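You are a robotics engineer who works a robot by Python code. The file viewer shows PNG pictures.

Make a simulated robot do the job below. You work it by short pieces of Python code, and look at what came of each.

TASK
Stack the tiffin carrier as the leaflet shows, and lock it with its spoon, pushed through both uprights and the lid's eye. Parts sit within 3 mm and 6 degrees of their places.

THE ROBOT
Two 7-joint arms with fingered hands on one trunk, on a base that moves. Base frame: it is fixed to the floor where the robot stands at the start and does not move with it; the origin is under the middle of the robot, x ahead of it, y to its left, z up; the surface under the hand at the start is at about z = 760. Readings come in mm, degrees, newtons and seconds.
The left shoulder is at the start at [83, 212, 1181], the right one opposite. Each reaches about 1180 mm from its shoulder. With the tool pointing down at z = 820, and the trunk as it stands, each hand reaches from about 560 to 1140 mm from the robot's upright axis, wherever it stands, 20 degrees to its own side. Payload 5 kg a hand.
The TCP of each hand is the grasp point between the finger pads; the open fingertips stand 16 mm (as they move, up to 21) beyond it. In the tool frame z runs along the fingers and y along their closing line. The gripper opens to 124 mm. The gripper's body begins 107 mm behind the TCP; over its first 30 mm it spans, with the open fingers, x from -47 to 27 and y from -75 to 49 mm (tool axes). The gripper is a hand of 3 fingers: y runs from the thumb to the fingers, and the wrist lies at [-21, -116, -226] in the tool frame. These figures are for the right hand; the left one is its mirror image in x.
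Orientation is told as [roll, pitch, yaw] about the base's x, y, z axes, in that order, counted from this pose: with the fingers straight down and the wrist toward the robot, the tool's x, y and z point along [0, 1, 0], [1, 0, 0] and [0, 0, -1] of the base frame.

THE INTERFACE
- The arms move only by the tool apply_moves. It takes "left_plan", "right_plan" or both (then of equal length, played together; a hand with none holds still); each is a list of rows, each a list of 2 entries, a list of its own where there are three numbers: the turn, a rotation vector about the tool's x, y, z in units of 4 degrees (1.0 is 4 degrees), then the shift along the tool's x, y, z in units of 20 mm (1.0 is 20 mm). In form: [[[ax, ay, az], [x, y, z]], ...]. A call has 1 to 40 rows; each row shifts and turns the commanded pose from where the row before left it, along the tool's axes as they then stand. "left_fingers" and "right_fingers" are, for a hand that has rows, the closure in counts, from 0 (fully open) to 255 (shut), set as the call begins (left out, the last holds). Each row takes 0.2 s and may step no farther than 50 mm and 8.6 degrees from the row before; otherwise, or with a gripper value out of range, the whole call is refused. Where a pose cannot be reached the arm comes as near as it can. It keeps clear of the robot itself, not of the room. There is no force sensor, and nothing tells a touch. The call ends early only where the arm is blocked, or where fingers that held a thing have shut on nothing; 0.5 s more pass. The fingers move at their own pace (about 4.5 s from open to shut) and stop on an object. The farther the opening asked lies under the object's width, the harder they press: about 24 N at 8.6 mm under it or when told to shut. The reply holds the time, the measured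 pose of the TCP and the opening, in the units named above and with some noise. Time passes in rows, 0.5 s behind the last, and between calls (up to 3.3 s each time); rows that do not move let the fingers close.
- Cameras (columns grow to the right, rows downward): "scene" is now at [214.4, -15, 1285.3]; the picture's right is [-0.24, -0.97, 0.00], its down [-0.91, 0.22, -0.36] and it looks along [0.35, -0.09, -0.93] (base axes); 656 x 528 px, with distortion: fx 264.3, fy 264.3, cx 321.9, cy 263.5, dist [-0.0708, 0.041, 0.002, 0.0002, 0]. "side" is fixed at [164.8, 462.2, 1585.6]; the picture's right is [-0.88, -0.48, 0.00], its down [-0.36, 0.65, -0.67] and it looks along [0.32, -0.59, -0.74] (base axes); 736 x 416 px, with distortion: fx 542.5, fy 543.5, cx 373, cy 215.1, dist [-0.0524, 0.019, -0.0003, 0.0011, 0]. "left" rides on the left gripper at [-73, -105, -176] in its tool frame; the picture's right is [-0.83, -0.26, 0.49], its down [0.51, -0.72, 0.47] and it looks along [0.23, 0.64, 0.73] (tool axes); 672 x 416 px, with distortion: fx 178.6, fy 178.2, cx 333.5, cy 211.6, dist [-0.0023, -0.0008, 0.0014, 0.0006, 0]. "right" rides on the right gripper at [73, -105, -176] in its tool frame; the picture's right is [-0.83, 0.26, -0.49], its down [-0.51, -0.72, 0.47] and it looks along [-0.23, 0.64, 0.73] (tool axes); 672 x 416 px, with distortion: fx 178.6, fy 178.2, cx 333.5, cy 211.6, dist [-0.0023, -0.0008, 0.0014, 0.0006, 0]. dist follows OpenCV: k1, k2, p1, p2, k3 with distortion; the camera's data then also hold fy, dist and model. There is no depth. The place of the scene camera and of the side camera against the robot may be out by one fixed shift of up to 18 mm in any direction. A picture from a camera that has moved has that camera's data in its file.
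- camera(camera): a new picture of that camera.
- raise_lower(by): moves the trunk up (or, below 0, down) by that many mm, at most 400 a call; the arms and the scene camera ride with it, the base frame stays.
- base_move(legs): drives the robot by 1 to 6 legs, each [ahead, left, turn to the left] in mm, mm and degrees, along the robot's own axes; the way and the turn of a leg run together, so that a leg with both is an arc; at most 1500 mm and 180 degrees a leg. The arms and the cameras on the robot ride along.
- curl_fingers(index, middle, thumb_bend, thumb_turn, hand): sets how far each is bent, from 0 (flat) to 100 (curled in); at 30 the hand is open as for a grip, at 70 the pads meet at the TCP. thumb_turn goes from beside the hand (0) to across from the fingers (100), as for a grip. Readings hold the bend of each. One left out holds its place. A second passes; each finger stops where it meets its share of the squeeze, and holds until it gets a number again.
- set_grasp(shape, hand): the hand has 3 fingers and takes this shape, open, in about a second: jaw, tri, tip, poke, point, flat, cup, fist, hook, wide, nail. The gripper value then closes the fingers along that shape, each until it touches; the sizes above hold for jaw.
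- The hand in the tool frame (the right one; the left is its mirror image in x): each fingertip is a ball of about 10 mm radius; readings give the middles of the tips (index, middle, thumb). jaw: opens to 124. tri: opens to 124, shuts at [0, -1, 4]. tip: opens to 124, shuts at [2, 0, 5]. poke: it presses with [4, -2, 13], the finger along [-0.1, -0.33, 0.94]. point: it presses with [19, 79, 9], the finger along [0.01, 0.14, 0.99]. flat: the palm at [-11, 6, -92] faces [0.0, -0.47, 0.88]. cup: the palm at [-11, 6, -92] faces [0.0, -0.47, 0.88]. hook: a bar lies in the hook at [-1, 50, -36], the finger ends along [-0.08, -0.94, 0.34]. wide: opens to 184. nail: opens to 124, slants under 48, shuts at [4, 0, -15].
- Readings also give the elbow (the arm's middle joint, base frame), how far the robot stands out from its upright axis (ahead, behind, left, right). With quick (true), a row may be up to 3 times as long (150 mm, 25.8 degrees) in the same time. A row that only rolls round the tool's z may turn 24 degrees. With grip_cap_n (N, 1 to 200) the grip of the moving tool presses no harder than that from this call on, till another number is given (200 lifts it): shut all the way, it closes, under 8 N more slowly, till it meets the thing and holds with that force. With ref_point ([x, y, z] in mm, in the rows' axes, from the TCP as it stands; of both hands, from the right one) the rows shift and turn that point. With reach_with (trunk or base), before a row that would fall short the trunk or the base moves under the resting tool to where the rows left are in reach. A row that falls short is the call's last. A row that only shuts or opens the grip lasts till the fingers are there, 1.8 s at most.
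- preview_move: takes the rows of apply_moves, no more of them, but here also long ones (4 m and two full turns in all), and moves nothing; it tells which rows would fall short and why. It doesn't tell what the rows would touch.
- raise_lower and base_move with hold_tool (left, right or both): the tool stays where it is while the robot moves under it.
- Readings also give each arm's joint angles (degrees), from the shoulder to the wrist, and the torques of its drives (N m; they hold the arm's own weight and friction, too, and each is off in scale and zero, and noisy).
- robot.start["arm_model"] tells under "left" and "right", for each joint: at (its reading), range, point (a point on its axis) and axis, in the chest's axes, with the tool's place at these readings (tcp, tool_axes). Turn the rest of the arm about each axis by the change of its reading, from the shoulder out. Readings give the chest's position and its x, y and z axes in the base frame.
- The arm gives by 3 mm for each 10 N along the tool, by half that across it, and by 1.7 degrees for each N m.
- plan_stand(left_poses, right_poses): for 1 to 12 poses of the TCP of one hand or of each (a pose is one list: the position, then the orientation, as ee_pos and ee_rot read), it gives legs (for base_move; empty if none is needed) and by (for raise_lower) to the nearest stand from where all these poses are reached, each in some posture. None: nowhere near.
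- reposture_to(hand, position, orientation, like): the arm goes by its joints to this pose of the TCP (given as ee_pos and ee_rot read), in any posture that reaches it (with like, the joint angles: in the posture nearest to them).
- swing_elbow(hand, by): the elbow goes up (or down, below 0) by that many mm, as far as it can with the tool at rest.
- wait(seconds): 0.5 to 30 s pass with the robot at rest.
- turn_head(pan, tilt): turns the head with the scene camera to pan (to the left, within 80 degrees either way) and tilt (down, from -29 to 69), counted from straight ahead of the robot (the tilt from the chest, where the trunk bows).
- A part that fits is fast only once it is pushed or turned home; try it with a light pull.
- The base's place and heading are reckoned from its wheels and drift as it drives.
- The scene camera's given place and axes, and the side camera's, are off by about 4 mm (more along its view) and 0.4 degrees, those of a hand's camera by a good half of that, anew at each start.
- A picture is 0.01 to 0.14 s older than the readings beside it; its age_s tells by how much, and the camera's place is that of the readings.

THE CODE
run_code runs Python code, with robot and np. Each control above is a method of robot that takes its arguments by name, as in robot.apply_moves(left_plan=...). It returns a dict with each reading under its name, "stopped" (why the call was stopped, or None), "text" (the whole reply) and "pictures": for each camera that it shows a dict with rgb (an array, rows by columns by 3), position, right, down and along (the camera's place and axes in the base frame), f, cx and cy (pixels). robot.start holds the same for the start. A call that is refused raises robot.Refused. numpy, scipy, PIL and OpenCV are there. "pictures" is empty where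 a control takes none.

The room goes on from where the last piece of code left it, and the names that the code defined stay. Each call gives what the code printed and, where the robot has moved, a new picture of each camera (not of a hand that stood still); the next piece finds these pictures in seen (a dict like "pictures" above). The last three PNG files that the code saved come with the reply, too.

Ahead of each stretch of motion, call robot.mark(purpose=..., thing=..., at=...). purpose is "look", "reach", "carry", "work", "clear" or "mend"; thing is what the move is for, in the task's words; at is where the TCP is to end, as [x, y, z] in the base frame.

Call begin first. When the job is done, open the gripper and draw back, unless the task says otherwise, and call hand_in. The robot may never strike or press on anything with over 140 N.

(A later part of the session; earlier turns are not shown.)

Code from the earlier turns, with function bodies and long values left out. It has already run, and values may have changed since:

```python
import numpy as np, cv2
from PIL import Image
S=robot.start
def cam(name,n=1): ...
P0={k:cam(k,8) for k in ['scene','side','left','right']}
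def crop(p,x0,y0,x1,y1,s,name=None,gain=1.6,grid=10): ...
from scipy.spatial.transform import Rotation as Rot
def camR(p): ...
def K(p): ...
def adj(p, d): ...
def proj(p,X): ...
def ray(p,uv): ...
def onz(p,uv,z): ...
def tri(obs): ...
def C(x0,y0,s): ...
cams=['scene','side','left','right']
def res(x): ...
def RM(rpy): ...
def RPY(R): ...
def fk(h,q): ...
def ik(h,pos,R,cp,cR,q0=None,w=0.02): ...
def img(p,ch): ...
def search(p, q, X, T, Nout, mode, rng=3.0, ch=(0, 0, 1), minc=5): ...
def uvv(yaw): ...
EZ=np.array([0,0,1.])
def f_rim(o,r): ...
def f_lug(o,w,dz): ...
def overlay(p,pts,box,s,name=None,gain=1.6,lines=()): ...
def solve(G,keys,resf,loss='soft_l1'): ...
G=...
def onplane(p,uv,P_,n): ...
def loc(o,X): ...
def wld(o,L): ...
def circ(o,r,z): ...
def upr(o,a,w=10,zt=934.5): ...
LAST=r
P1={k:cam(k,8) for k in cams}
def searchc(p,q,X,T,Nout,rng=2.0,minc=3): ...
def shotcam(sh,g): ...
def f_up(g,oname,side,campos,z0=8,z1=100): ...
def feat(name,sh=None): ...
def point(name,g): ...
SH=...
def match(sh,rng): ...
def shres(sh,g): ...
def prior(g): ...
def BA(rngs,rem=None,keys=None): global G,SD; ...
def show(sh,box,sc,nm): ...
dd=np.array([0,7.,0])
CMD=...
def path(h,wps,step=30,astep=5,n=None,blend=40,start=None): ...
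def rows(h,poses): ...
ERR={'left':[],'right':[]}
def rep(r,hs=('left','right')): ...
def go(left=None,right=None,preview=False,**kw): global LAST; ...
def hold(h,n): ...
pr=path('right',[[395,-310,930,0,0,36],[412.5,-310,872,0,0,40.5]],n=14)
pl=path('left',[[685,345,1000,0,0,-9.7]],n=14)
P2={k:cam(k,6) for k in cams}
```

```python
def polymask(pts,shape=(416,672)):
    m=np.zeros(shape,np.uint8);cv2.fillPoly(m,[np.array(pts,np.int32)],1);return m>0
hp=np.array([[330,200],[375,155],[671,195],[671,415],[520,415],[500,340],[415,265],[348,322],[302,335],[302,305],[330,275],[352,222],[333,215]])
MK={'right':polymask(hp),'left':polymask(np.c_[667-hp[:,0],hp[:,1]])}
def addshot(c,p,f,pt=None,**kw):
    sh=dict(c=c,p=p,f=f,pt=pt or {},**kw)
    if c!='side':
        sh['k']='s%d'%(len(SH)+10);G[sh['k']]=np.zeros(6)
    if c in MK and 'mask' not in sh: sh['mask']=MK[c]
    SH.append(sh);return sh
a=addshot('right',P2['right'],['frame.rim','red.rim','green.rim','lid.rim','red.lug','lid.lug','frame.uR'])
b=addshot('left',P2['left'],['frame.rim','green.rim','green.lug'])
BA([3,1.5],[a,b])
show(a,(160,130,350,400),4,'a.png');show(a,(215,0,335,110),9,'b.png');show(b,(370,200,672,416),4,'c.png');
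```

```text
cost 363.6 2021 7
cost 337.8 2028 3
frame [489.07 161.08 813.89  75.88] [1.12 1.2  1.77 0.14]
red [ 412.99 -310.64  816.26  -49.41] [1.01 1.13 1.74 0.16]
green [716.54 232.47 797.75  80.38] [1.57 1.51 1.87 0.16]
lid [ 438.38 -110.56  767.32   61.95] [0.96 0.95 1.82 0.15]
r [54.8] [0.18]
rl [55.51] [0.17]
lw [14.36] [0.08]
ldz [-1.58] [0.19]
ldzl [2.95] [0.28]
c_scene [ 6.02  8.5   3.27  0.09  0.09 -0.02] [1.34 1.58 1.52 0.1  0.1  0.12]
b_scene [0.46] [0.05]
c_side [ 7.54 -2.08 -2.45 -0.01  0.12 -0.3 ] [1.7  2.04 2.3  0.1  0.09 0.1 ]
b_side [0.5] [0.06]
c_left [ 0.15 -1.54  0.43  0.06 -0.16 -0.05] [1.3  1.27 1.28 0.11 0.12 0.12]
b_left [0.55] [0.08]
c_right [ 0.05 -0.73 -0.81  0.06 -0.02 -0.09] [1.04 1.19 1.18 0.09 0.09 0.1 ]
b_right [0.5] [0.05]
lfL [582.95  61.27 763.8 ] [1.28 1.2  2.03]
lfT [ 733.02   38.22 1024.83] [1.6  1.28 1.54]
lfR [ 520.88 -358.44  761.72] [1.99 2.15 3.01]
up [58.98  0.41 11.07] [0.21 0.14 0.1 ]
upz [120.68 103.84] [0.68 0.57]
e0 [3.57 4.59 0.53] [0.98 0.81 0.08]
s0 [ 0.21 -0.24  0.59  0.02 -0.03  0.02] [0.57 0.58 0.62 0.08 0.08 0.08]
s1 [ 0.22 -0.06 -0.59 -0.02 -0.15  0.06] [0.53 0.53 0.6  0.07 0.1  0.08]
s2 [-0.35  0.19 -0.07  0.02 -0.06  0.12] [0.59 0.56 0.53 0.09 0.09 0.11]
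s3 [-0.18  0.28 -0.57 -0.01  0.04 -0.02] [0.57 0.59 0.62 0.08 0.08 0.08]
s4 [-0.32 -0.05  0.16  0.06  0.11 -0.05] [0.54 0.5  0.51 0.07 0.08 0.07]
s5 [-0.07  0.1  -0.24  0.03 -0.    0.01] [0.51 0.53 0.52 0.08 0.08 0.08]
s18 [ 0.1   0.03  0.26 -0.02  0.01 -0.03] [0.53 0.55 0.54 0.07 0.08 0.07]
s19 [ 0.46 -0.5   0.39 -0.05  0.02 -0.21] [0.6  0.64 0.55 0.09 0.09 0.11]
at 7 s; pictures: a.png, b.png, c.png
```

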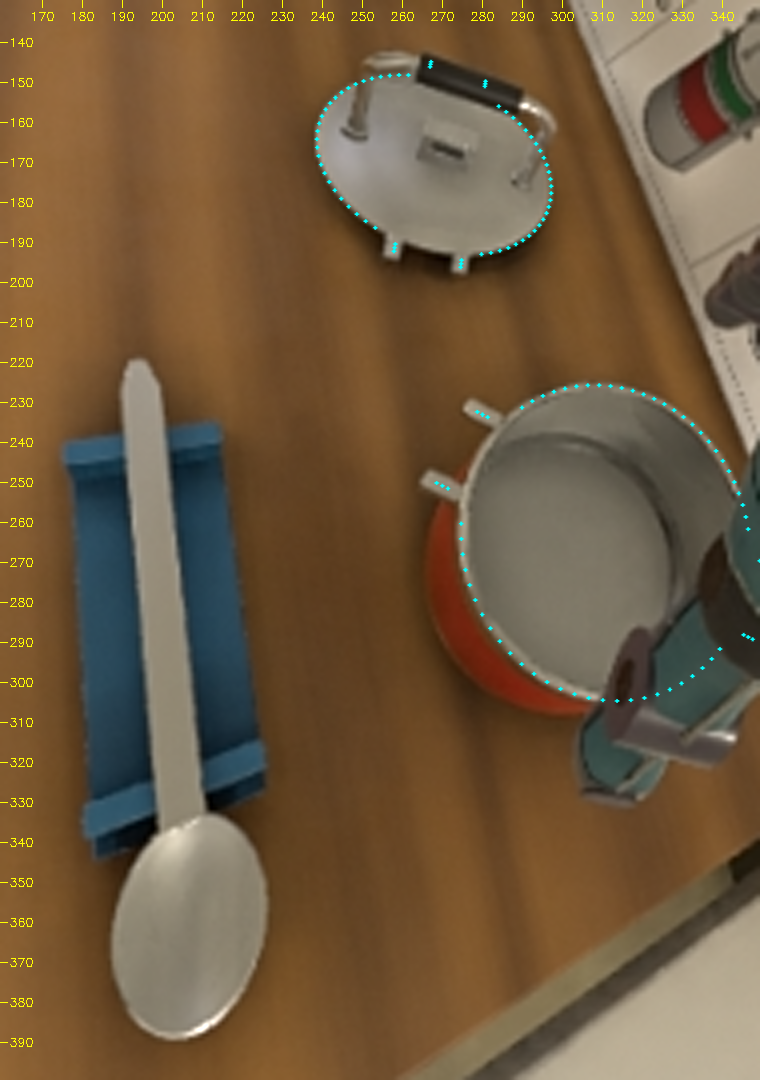

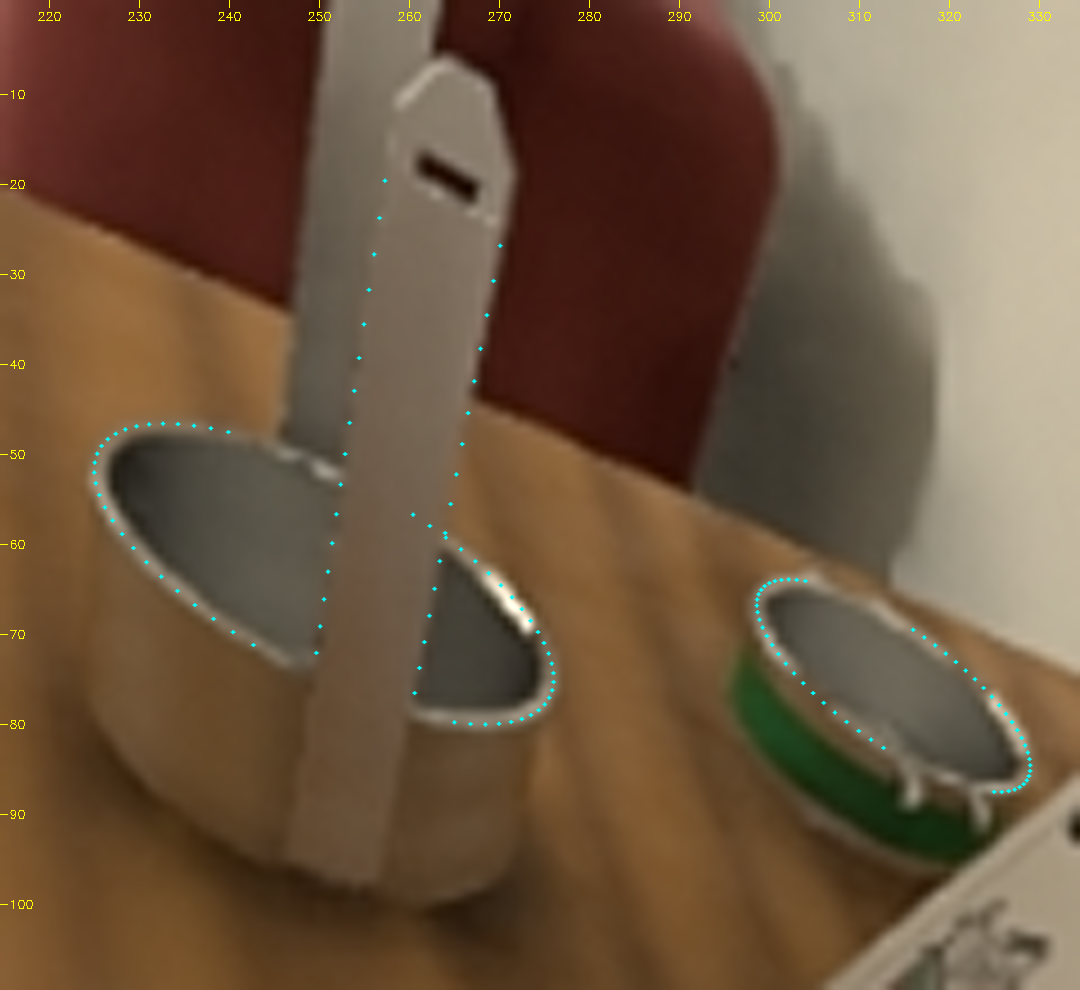

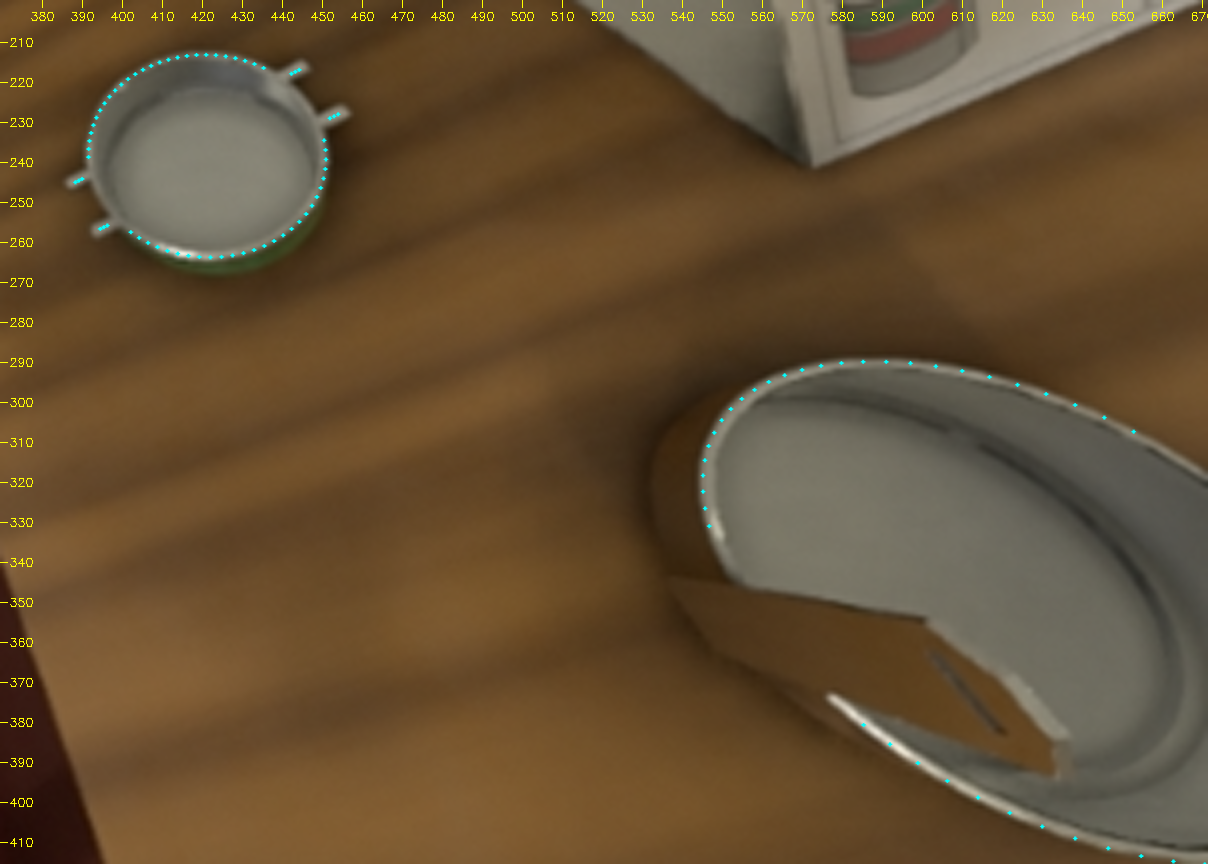

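```python
a['pt']['frame.slotR']=C(215,0,9)(448,177)
robot.mark(purpose="reach",thing="red tin",at=[411,-309,803])
r=go(right=path('right',[[411.0,-308.6,803,0,0,40.6]],n=6))
r=go(right=hold('right',1),right_fingers=255,grip_cap_n=18)
P3={k:cam(k,6) for k in ['right','side','scene']}
crop(P3['right'],230,150,430,380,4,'a.png');crop(P3['side'],385,110,505,230,8,'b.png');
```

```text
t 8.3 stopped None chest [-185.7, 29.9, 1190.9]
right [412.7, -308.9, 802.0] [0.1, 0.1, 40.8] err [ 1.7 -0.3 -1. ] [0.01 0.14 0.2 ] w 124.0 elbow [-58.0, -546.3, 905.4] 
   q [61.7, 46.5, -27.6, 107.0, 67.1, -73.7, -16.5] tq [30.78, 17.96, 16.88, 7.87, 0.39, 1.17, 0.0] 
   tips [[8.6, 71.1, 3.6], [-15.6, 71.5, 5.1], [0.2, -72.9, 2.0]] [30.0, 30.0, 29.0, 97.0]
t 10.0 stopped None chest [-185.7, 30.0, 1190.9]
right [412.5, -308.7, 802.4] [0.1, 0.2, 40.8] err [ 1.5 -0.1 -0.6] [-0.05  0.22  0.2 ] w 109.1 elbow [-58.0, -546.3, 905.4] 
   q [61.8, 46.5, -27.7, 107.1, 67.1, -73.8, -16.4] tq [30.16, 18.38, 16.47, 8.26, 0.38, 1.02, -0.06] 
   tips [[7.7, 62.3, 5.7], [-15.8, 58.5, 4.7], [0.5, -67.4, 3.9]] [35.0, 39.0, 34.0, 98.0]
at 10 s; pictures: scene, right, side, a.png, b.png
```

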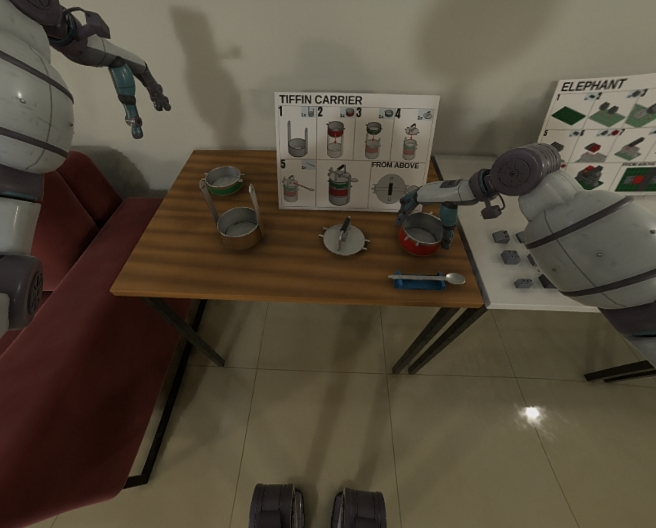

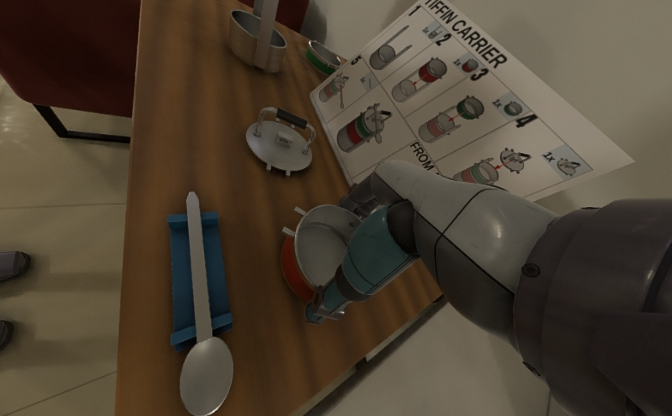

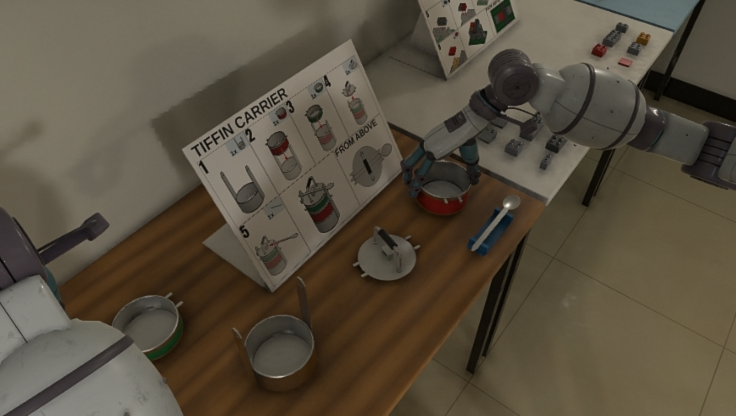

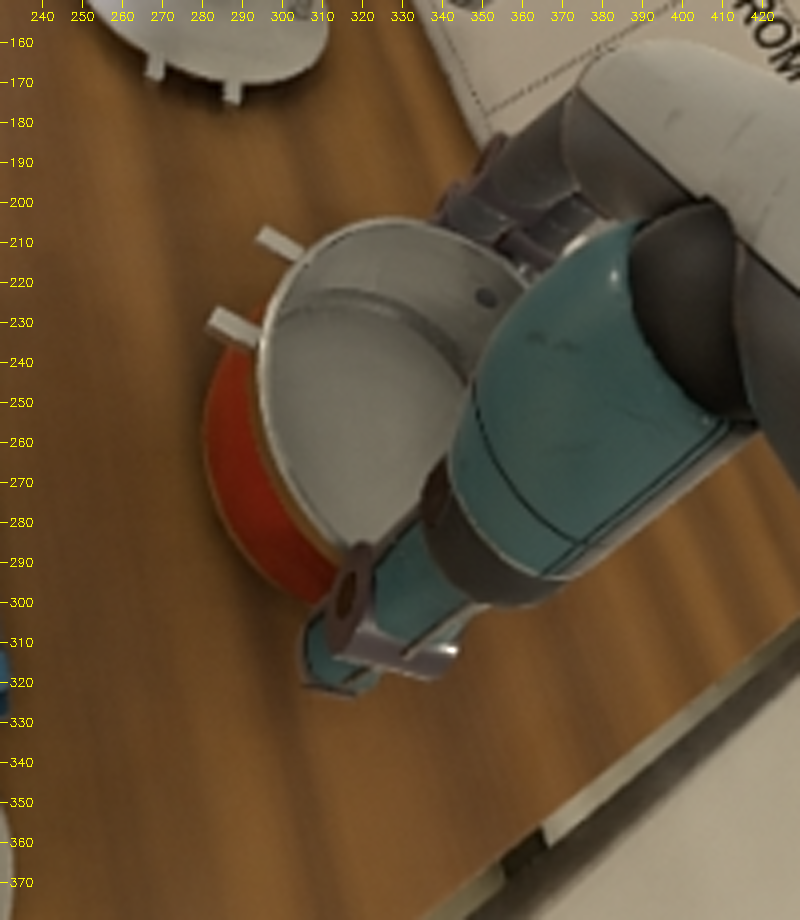

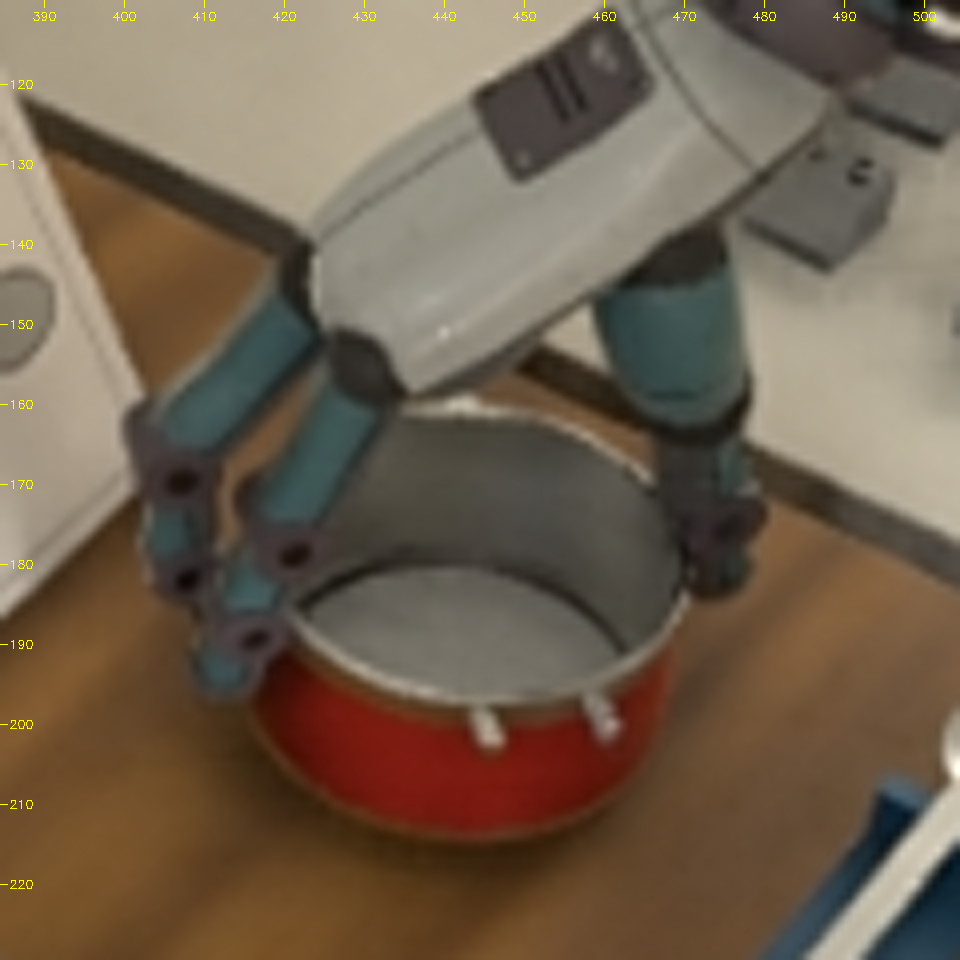

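```python
R3=r
pr=path('right',[[411,-306,890,0,0,40.6],[440,-110,1008,0,0,10],[488.5,162,1008,0,0,-14.1],[489.5,162.5,987,0,0,-14.1]],step=36,blend=45)
print(len(pr))
rr=go(right=pr,preview=True)
if 'every row is in reach' in rr['text']:
    robot.mark(purpose="carry",thing="red tin",at=[490,162,851])
    r=go(right=pr);R4=r
    P4={k:cam(k,6) for k in cams}
```

```text
23
every row is in reach
right fingertips at the last pose, as now bent (base frame): [[553.0, 155.0, 981.0], [543.0, 133.0, 982.0], [425.0, 179.0, 983.0]]
t 15.1 stopped None chest [-186.1, 30.0, 1192.3]
right [489.9, 162.5, 985.8] [0.0, 0.0, -13.7] err [ 0.4 -0.  -1.2] [0.  0.  0.4] w 110.8 elbow [269.8, -256.0, 1151.0] 
   q [117.3, 4.1, -82.3, 95.0, 49.4, -99.1, 89.3] tq [43.76, 0.39, 22.11, 1.54, -1.5, 0.32, -0.04] 
   tips [[8.9, 61.4, 5.7], [-16.2, 58.7, 4.8], [0.7, -69.2, 3.6]] [36.0, 38.0, 20.0, 98.0]
at 15 s; pictures: scene, right, side
```

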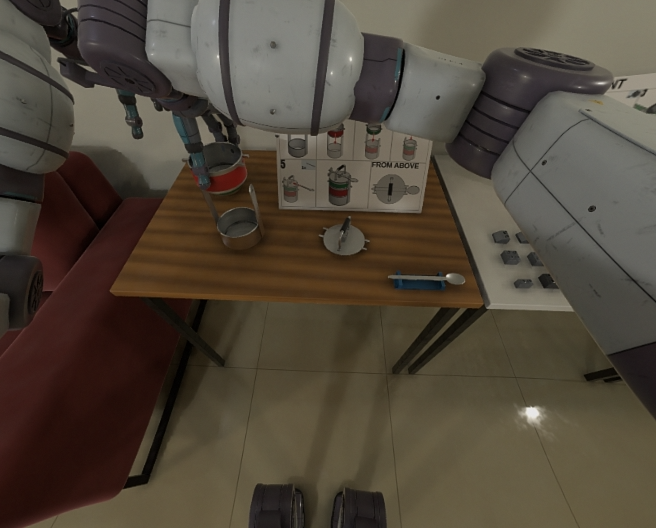

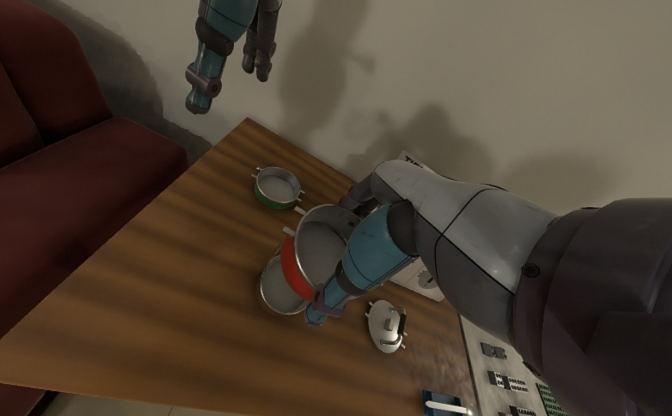

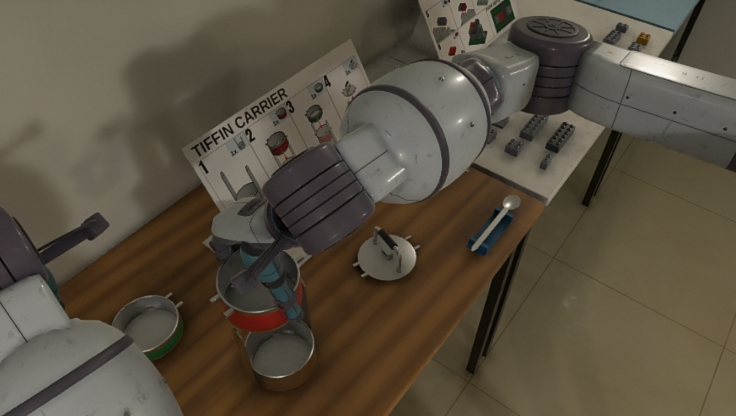

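```python
def tilt(o,t):
    if len(o)<6: return t
    R=Rot.from_rotvec(np.radians([o[4],o[5],0])).as_matrix()
    return (t[0]-o[:3])@R.T+o[:3],t[1]@R.T,t[2]@R.T
def f_band(o,r,dz,az,sgn):
    A=az+np.radians(np.arange(-70,71,7.));N=np.c_[np.cos(A),np.sin(A),0*A]
    return np.array(o[:3])+r*N+dz*EZ,np.c_[-np.sin(A),np.cos(A),0*A],np.tile(sgn*EZ,(len(A),1))
def feat(name,sh=None):
    o,k,*ar=name.split('.')
    if k=='rim': return lambda g:tilt(g[o],f_rim(np.r_[g[o][:3],YAW0.setdefault(o,G[o][3])],g['rl' if o.startswith('lid') else 'r'][0]))
    if k=='lug': return lambda g:tilt(g[o],f_lug(g[o],g['lw'][0],g['ldzl' if o.startswith('lid') else 'ldz'][0]))
    if k in('uL','uR'): return lambda g:f_up(g,o,1 if k=='uL' else -1,sh['p']['position'],*[int(a) for a in ar])
    if k in('bt','bb'):
        d=sh['p']['position']-G[o][:3];az=sh.setdefault('az_'+o,np.arctan2(d[1],d[0]))
        return lambda g:tilt(g[o],f_band(g[o],55.2,g['band_'+o[0]][0 if k=='bt' else 1],az,1 if k=='bt' else -1))
    return FEAT[k](o,sh,*ar)
YAW0={};FEAT={}
def match(sh,rng):
    q=shotcam(sh,G);M=[]
    for fn in sh['f']:
        X,T,N=feat(fn,sh)(G);k=fn.split('.')[1]
        if k in('bt','bb'): uv,n,ok=search(sh['p'],q,X,T,N,'edge',rng,ch=(0.6,-1,0) if fn[0]=='r' else (-1,0.7,0),minc=3)
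        elif k in('rim','lug'): uv,n,ok=search(sh['p'],q,X,T,N,'edge' if k=='rim' else 'ridge',rng)
        else: uv,n,ok=searchc(sh['p'],q,X,T,N,rng,5)
        if 'mask' in sh:
            ij=np.clip(uv.round().astype(int),0,np.array(sh['mask'].shape[::-1])-1);ok&=~sh['mask'][ij[:,1],ij[:,0]]
        M.append((fn,uv,n,ok))
    sh['M']=M
G['band_r']=np.array([-7.,-49]);G['band_g']=np.array([-7.,-30])
for i in(0,1,4,8): SH[i]['f']+=['red.bt','red.bb']
for i in(0,2,5,6,8): SH[i]['f']+=['green.bt','green.bb']
addshot('right',P3['right'],['frame.rim','lid.rim','lid.lug'])
BA([2])
c=[crop(P4['right'],240,170,380,340,5),crop(P4['scene'],175,130,275,251,7)]
Image.fromarray(np.hstack([x[:847] for x in c])).save('a.png');crop(P4['side'],200,235,330,400,6,'b.png');crop(P4['left'],450,200,672,416,4,'c.png');
```

```text
cost 566.5 2515 9
frame [490.11 164.45 810.17  75.89] [1.09 1.17 1.66 0.14]
red [ 413.27 -311.39  813.15  -49.36] [0.98 1.04 1.65 0.16]
green [719.77 236.59 793.64  80.39] [1.37 1.4  1.71 0.16]
lid [ 438.89 -109.61  763.52   62.13] [0.93 1.01 1.68 0.14]
r [55.25] [0.13]
rl [55.98] [0.12]
lw [14.52] [0.07]
ldz [-1.58] [0.19]
ldzl [3.06] [0.28]
c_scene [ 5.16 11.33  0.86  0.07  0.09 -0.05] [1.4  1.43 1.65 0.1  0.1  0.12]
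b_scene [0.47] [0.04]
c_side [ 5.67  0.02 -9.58 -0.02  0.15 -0.35] [1.73 2.   1.98 0.09 0.09 0.1 ]
b_side [0.53] [0.06]
c_left [-2.63 -0.51  1.55  0.02 -0.19 -0.05] [1.45 1.21 1.4  0.11 0.12 0.11]
b_left [0.59] [0.07]
c_right [-0.62  0.72 -1.94 -0.   -0.02 -0.13] [1.07 1.13 1.36 0.09 0.09 0.1 ]
b_right [0.5] [0.05]
lfL [584.95  63.78 759.49] [1.17 1.21 1.86]
lfT [ 736.48   40.6  1023.  ] [1.37 1.31 1.63]
lfR [ 522.12 -359.62  758.  ] [1.96 2.09 2.93]
up [59.42  0.32 11.21] [0.17 0.14 0.1 ]
upz [121.9  104.84] [0.63 0.45]
e0 [5.95 4.84 0.53] [0.82 0.81 0.08]
s0 [ 0.34 -0.03  0.8  -0.01 -0.01  0.02] [0.6  0.55 0.71 0.08 0.08 0.08]
s1 [ 0.2  -0.33 -0.58  0.02 -0.12  0.08] [0.53 0.56 0.59 0.07 0.09 0.08]
s2 [-0.27  0.18 -0.05  0.03 -0.04  0.11] [0.58 0.56 0.53 0.09 0.09 0.11]
s3 [-0.32  0.07 -0.79  0.02  0.02 -0.03] [0.6  0.56 0.71 0.08 0.08 0.08]
s4 [-0.12 -0.2   0.08  0.1   0.14 -0.06] [0.51 0.52 0.51 0.07 0.08 0.06]
s5 [ 0.11  0.06 -0.47  0.03  0.07 -0.01] [0.52 0.52 0.57 0.08 0.09 0.08]
s18 [ 0.1  -0.25  1.52 -0.01  0.01 -0.03] [0.46 0.55 0.7  0.07 0.07 0.06]
s19 [-0.06 -0.3   0.85 -0.06 -0.07 -0.12] [0.52 0.57 0.67 0.09 0.09 0.1 ]
band_r [ -2.83 -47.01] [0.33 0.38]
band_g [ -8.96 -28.39] [0.23 0.25]
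s20 [-0.25  2.03 -0.67 -0.11 -0.02 -0.01] [0.5  0.69 0.67 0.08 0.08 0.06]
at 15 s; pictures: a.png, b.png, c.png
```

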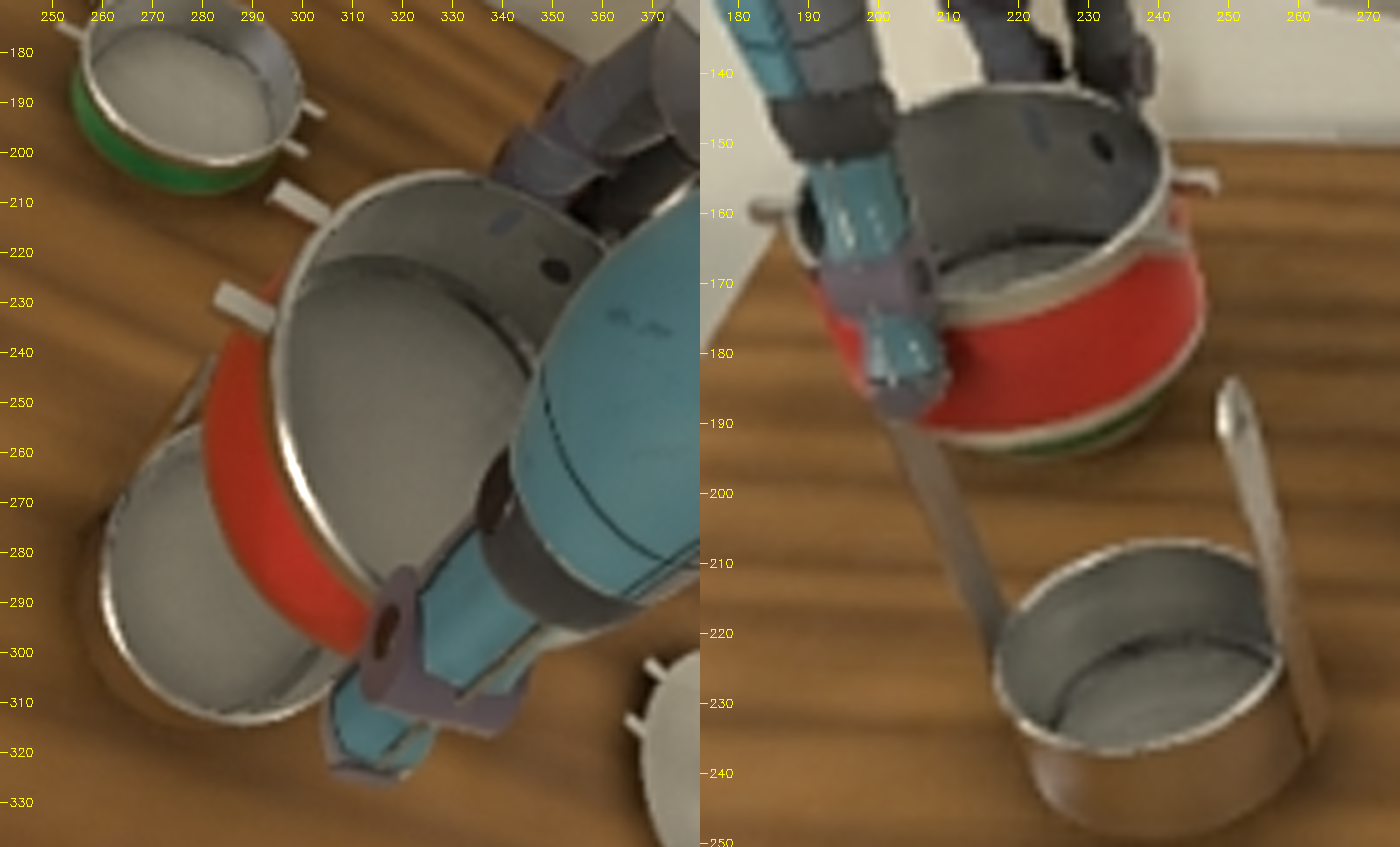

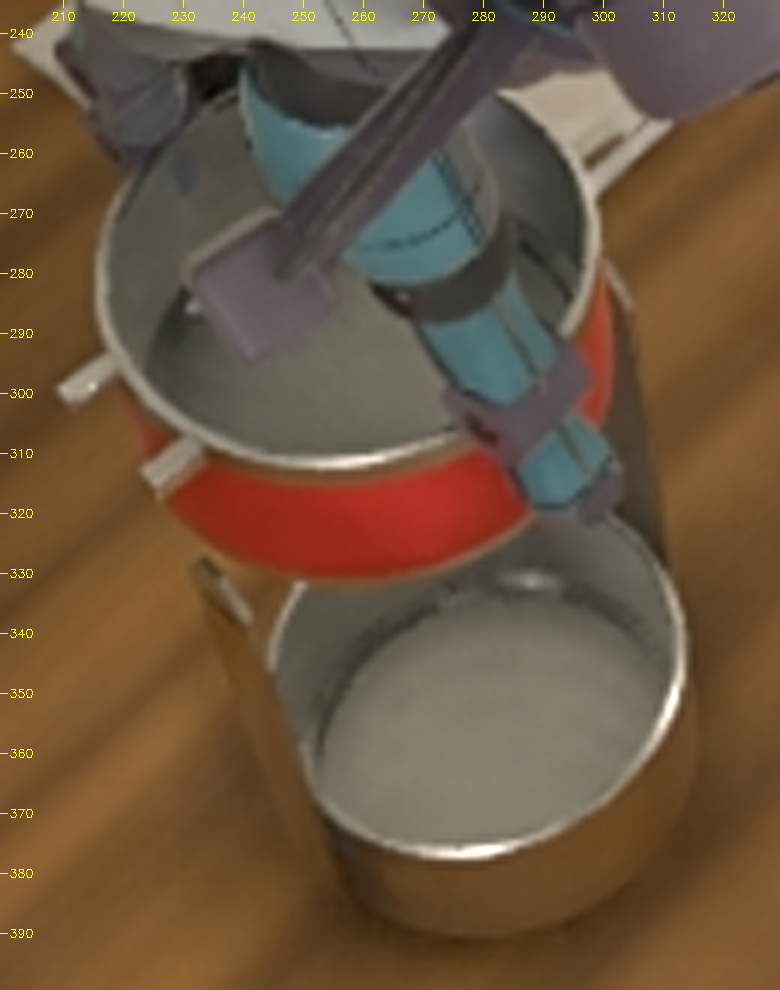

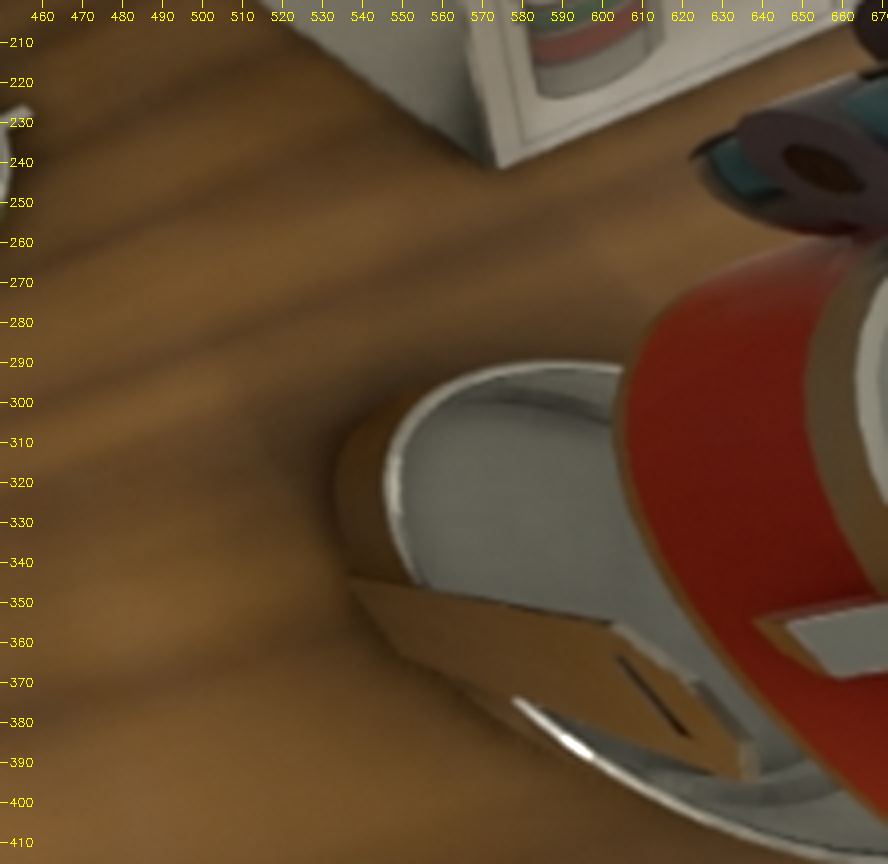

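```python
for nm,pos,rot,p in [('P2',[413.8,-311.0,871.9],[0.1,0.0,40.3],P2['right']),('P3',R3['right_ee_pos'],R3['right_ee_rot'],P3['right']),('P4',R4['right_ee_pos'],R4['right_ee_rot'],P4['right'])]:
    R=RM(rot);print(nm,(R.T@(p['position']-pos)).round(1),np.degrees(Rot.from_matrix(R.T@camR(p)).as_rotvec()).round(2))
print([(k,v['position']) for k,v in R4['pictures'].items()],[(k,v['position']) for k,v in P4.items()],P2['left']['position'],P2['scene']['position'])
for i in range(3): print(cam('right')['position'])
def match(sh,rng):
    q=shotcam(sh,G);M=[]
    for fn in sh['f']:
        X,T,N=feat(fn,sh)(G);k=fn.split('.')[1]
        if k in('bt','bb'): uv,n,ok=search(sh['p'],q,X,T,N,'edge',rng,ch=(1,-1.7,0.6) if fn[0]=='r' else (-.55,1,-.45),minc=4)
        elif k in('rim','lug'): uv,n,ok=search(sh['p'],q,X,T,N,'edge' if k=='rim' else 'ridge',rng)
        elif k=='luge': uv,n,ok=search(sh['p'],q,X,T,N,'edge',rng)
        else: uv,n,ok=searchc(sh['p'],q,X,T,N,rng,5)
        if 'mask' in sh:
            ij=np.clip(uv.round().astype(int),0,np.array(sh['mask'].shape[::-1])-1);ok&=~sh['mask'][ij[:,1],ij[:,0]]
        M.append((fn,uv,n,ok))
    sh['M']=M
def f_luge(o,w,hw,dz):
    u,v=uvv(o[3]);X=[];N=[]
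    for a in(-1,1):
        for b in(-1,1):
            for e in(-1,1):
                for d in(57,59.5,62): X.append(np.array(o[:3])+a*d*u+(b*w+e*hw)*v+dz*EZ);N.append(e*v)
    return np.array(X),np.tile(u,(len(X),1)),np.array(N)
FEAT['luge']=lambda o,sh:(lambda g:tilt(g[o],f_luge(g[o],g['lw'][0],g['lhw'][0],g['ldzl' if o.startswith('lid') else 'ldz'][0])))
G['lhw']=np.array([2.3])
G['band_r']=np.array([-9.,-48])
BA([2,1.5])
for i,sh in enumerate(SH):
    q=shotcam(sh,G);print(i,sh['c'],[(fn,int(ok.sum()),round(float(np.median(np.abs(((proj(q,feat(fn,sh)(G)[0])-uv)*n).sum(1)[ok]))),2)) for fn,uv,n,ok in sh['M'] if ok.any()])
show(SH[10],(215,0,345,185),6,'a.png');
```

```text
P2 [  71.7 -104.8 -174.7] [-31.74  48.81 144.22]
P3 [  72.1 -102.  -175. ] [-31.77  48.87 144.32]
P4 [  72.7 -103.2 -175.8] [-31.83  48.82 144.28]
[] [('scene', array([ -15.2,    7. , 1305.4])), ('side', array([ 164.8,  462.2, 1585.6])), ('left', array([ 570.8,  292. , 1174.4])), ('right', array([ 406.9,  257.6, 1161.6]))] [ 570.7  292.3 1175.2] [ -15.     7.  1304.6]
[ 406.9  257.6 1161.6]
[ 406.9  257.6 1161.6]
[ 406.9  257.6 1161.6]
cost 468.1 2481 4
cost 411.0 2472 4
frame [489.48 163.44 811.95  75.86] [1.06 1.12 1.57 0.14]
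red [ 413.15 -310.71  814.12  -49.42] [0.97 1.02 1.56 0.15]
green [718.07 235.17 795.84  80.38] [1.34 1.36 1.62 0.16]
lid [ 438.58 -109.51  765.11   62.12] [0.91 0.97 1.59 0.14]
r [55.04] [0.13]
rl [55.78] [0.12]
lw [14.46] [0.07]
ldz [-1.62] [0.19]
ldzl [2.97] [0.28]
c_scene [ 4.95 10.67  1.81  0.11  0.09 -0.01] [1.37 1.41 1.55 0.1  0.1  0.12]
b_scene [0.48] [0.04]
c_side [ 7.1   0.02 -6.35  0.01  0.1  -0.29] [1.68 1.97 1.85 0.09 0.09 0.1 ]
b_side [0.52] [0.06]
c_left [-1.6  -0.65  0.97  0.04 -0.18 -0.04] [1.33 1.21 1.31 0.11 0.12 0.11]
b_left [0.56] [0.07]
c_right [-0.6   0.35 -1.62  0.06 -0.03 -0.1 ] [1.05 1.08 1.27 0.09 0.08 0.1 ]
b_right [0.52] [0.05]
lfL [583.87  63.15 761.62] [1.15 1.18 1.78]
lfT [ 734.66   40.   1023.98] [1.34 1.27 1.53]
lfR [ 521.62 -358.78  759.3 ] [1.94 2.07 2.87]
up [59.28  0.37 11.14] [0.17 0.14 0.1 ]
upz [121.24 104.33] [0.61 0.45]
e0 [4.91 4.73 0.54] [0.81 0.81 0.08]
s0 [ 0.35 -0.06  0.8   0.01 -0.02  0.02] [0.6  0.56 0.71 0.08 0.08 0.08]
s1 [ 0.2  -0.33 -0.63  0.   -0.14  0.08] [0.53 0.56 0.6  0.07 0.09 0.08]
s2 [-0.31  0.16 -0.12  0.03 -0.04  0.13] [0.58 0.55 0.53 0.09 0.09 0.11]
s3 [-0.33  0.1  -0.78  0.    0.03 -0.02] [0.6  0.56 0.7  0.08 0.08 0.08]
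s4 [-0.21 -0.14  0.14  0.07  0.12 -0.05] [0.52 0.51 0.51 0.06 0.08 0.06]
s5 [ 0.    0.13 -0.28  0.02  0.03 -0.  ] [0.51 0.52 0.52 0.08 0.08 0.08]
s18 [-0.02 -0.33  1.32  0.    0.03 -0.02] [0.45 0.56 0.67 0.06 0.07 0.06]
s19 [ 0.14 -0.39  0.58 -0.05 -0.03 -0.15] [0.52 0.6  0.59 0.09 0.08 0.1 ]
band_r [ -8.16 -47.12] [0.34 0.38]
band_g [ -8.99 -28.41] [0.22 0.25]
s20 [-0.04  1.75 -0.65 -0.06 -0.02 -0.03] [0.48 0.68 0.65 0.07 0.08 0.06]
lhw [214789.] [0.]
0 scene [('frame.rim', 45, 0.59), ('red.rim', 54, 0.59), ('green.rim', 54, 0.38), ('lid.rim', 51, 0.1), ('red.lug', 12, 0.16), ('green.lug', 12, 0.01), ('lid.lug', 12, 0.0), ('frame.uL', 32, 0.11), ('frame.uR', 28, 0.5), ('red.bt', 19, 0.3), ('red.bb', 21, 0.09), ('green.bt', 15, 0.0), ('green.bb', 18, 0.01)]
1 side [('frame.rim', 50, 0.6), ('red.rim', 54, 0.51), ('lid.rim', 50, 0.1), ('red.lug', 12, 0.01), ('lid.lug', 12, 0.11), ('frame.uR', 29, 0.19), ('red.bt', 20, 0.3), ('red.bb', 21, 0.1)]
2 right [('frame.rim', 23, 0.48), ('red.rim', 39, 0.58), ('green.rim', 54, 0.49), ('lid.rim', 54, 0.1), ('red.lug', 11, 0.21), ('green.lug', 12, 0.11), ('lid.lug', 12, 1.2), ('green.bt', 14, 0.1), ('green.bb', 17, 0.1)]
3 left [('green.rim', 54, 0.49), ('green.lug', 12, 0.1)]
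4 scene [('frame.rim', 51, 0.45), ('red.rim', 47, 0.51), ('green.rim', 54, 0.39), ('lid.rim', 50, 0.09), ('red.lug', 12, 0.11), ('lid.lug', 12, 0.09), ('frame.uL', 31, 0.26), ('frame.uR', 25, 0.16), ('red.bt', 19, 0.3), ('red.bb', 21, 0.09)]
5 side [('green.rim', 54, 0.49), ('green.lug', 12, 0.11), ('green.bt', 16, 0.09), ('green.bb', 21, 0.1)]
6 right [('frame.rim', 47, 0.49), ('red.rim', 54, 0.49), ('green.rim', 54, 0.5), ('lid.rim', 50, 0.09), ('red.lug', 12, 0.1), ('green.lug', 12, 0.21), ('lid.lug', 12, 0.15), ('frame.uL', 32, 0.16), ('frame.uR', 28, 0.31), ('green.bt', 14, 0.1), ('green.bb', 20, 0.1)]
7 left [('frame.rim', 54, 0.59), ('lid.rim', 54, 0.08), ('lid.lug', 12, 0.1), ('frame.uL', 30, 0.18)]
8 right [('frame.rim', 52, 0.59), ('red.rim', 36, 0.58), ('green.rim', 47, 0.59), ('lid.rim', 54, 0.1), ('red.lug', 6, 0.39), ('lid.lug', 6, 0.25), ('frame.uR', 28, 0.15), ('red.bt', 14, 0.21), ('red.bb', 17, 0.1), ('green.bt', 12, 0.11), ('green.bb', 17, 0.1)]
9 left [('frame.rim', 35, 0.58), ('green.rim', 54, 0.67), ('green.lug', 12, 0.2)]
10 right [('frame.rim', 52, 0.5), ('lid.rim', 52, 0.1), ('lid.lug', 12, 0.29)]
at 15 s; pictures: a.png
```

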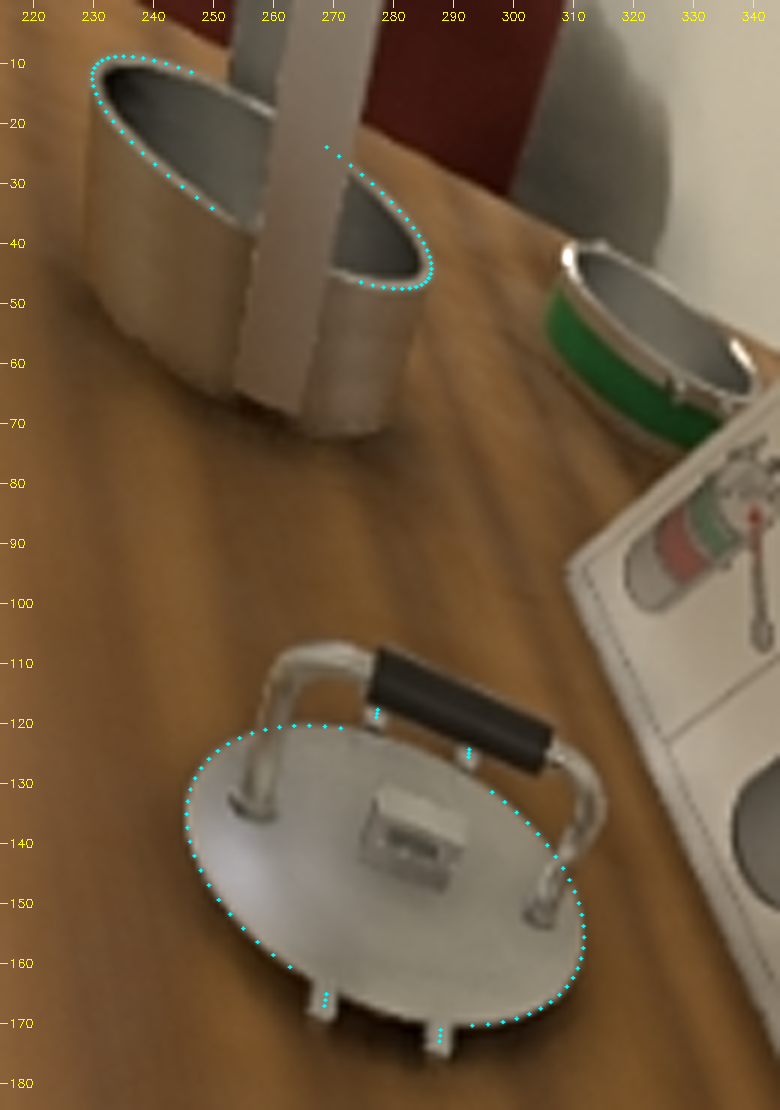

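```python
MOUNT={'right':(np.array([72.8,-104.3,-175.6]),Rot.from_rotvec(np.radians([-31.79,48.82,144.25])).as_matrix()),'left':(np.array([-72.8,-104.3,-175.6]),Rot.from_rotvec(np.radians([-31.79,-48.82,-144.25])).as_matrix())}
def blendcam(h,p,pos,rot):
    if 'raw' not in p: p['raw']=(p['position'].copy(),camR(p))
    R=RM(rot);c=np.array(pos)+R@MOUNT[h][0];Rc=R@MOUNT[h][1]
    p['position']=0.65*c+0.35*p['raw'][0];Rm=Rot.from_matrix([Rc,p['raw'][1]]).mean([.6,.4]).as_matrix()
    p['right'],p['down'],p['along']=Rm.T
def bl(h,P_,r): blendcam(h,P_[h],r[h+'_ee_pos'],r[h+'_ee_rot'])
for h in('left','right'): bl(h,P0,S);bl(h,P4,R4)
blendcam('right',P1['right'],[236.65,-310.9,1019],[0,.15,-9.4]);blendcam('left',P1['left'],[557.5,132,1054.2],[.1,-.05,-9.5])
blendcam('right',P2['right'],[413.8,-311.0,871.9],[0.1,0.0,40.3]);blendcam('left',P2['left'],np.mean([[684.6,345.7,998.9],R3['left_ee_pos']],0),np.mean([[-.1,.1,-9.5],R3['left_ee_rot']],0));bl('right',P3,R3)
G['lhw']=np.array([2.3])
G['red4']=np.array([488,161,998,76.,0,0])
def boxmask(shape,polys,cf):
    m=np.zeros(shape,bool)
    for P_ in polys: m|=polymask([cf(*p) for p in P_],shape)
    return m
ms=boxmask((528,656),[[(0,0),(200,0),(260,440),(140,440),(85,170)]],C(175,130,7))
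md=boxmask((416,736),[[(230,0),(520,0),(540,290),(640,480),(600,540),(520,520),(430,400),(180,300)]],C(200,235,6))
n4=[addshot('right',P4['right'],['frame.rim','green.rim','green.lug','lid.rim','lid.lug','red4.rim','red4.luge','red4.bt','red4.bb']),
addshot('scene',P4['scene'],['frame.rim','lid.rim','lid.lug','frame.uR','frame.uL.8.85','red4.rim','red4.lug','red4.bt','red4.bb'],mask=ms),
addshot('side',P4['side'],['red4.rim','red4.lug','red4.bt','red4.bb'],mask=md),
addshot('left',P4['left'],['frame.rim','green.rim','green.lug','red4.bt','red4.bb','red4.luge'],pt={'frame.topL':C(450,200,4)(722,712),'lfL':C(450,200,4)(499,167)})]
def showall(shs,boxes,nm,H=800):
    cs=[]
    for sh,b in zip(shs,boxes):
        c=show(sh,b,H//(b[3]-b[1]),None);cs.append(np.pad(c,((0,H-c.shape[0]),(0,0),(0,0))))
    Image.fromarray(np.hstack(cs)).save(nm)
def local(shs,keys,rngs):
    global G
    for rg in rngs:
        for sh in shs: match(sh,rg)
        G,sd,s=solve(G,keys+[sh['k'] for sh in shs if 'k' in sh],lambda g:np.concatenate([shres(sh,g) for sh in shs]))
    print('cost',round(s.cost,1),len(s.fun))
    for k in sd: print(k,G[k].round(2),sd[k].round(2))
local(n4[:3],['red4'],[3,2,1.5])
showall(n4[:2],[(240,170,380,330),(175,130,275,244)],'a.png');showall(n4[2:],[(200,235,330,395),(520,230,672,416)],'b.png')
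```

```text
cost 131.2 512
red4 [493.06 166.04 997.95  75.79   1.13  -1.91] [0.19 0.13 0.3  0.19 0.17 0.19]
s21 [-2.91 -5.12  0.27 -0.03 -0.08  0.1 ] [0.26 0.25 0.24 0.03 0.04 0.03]
s22 [ 0.4  -0.34 -1.04 -0.03 -0.    0.04] [0.56 0.55 0.59 0.05 0.05 0.04]
at 15 s; pictures: a.png, b.png
```

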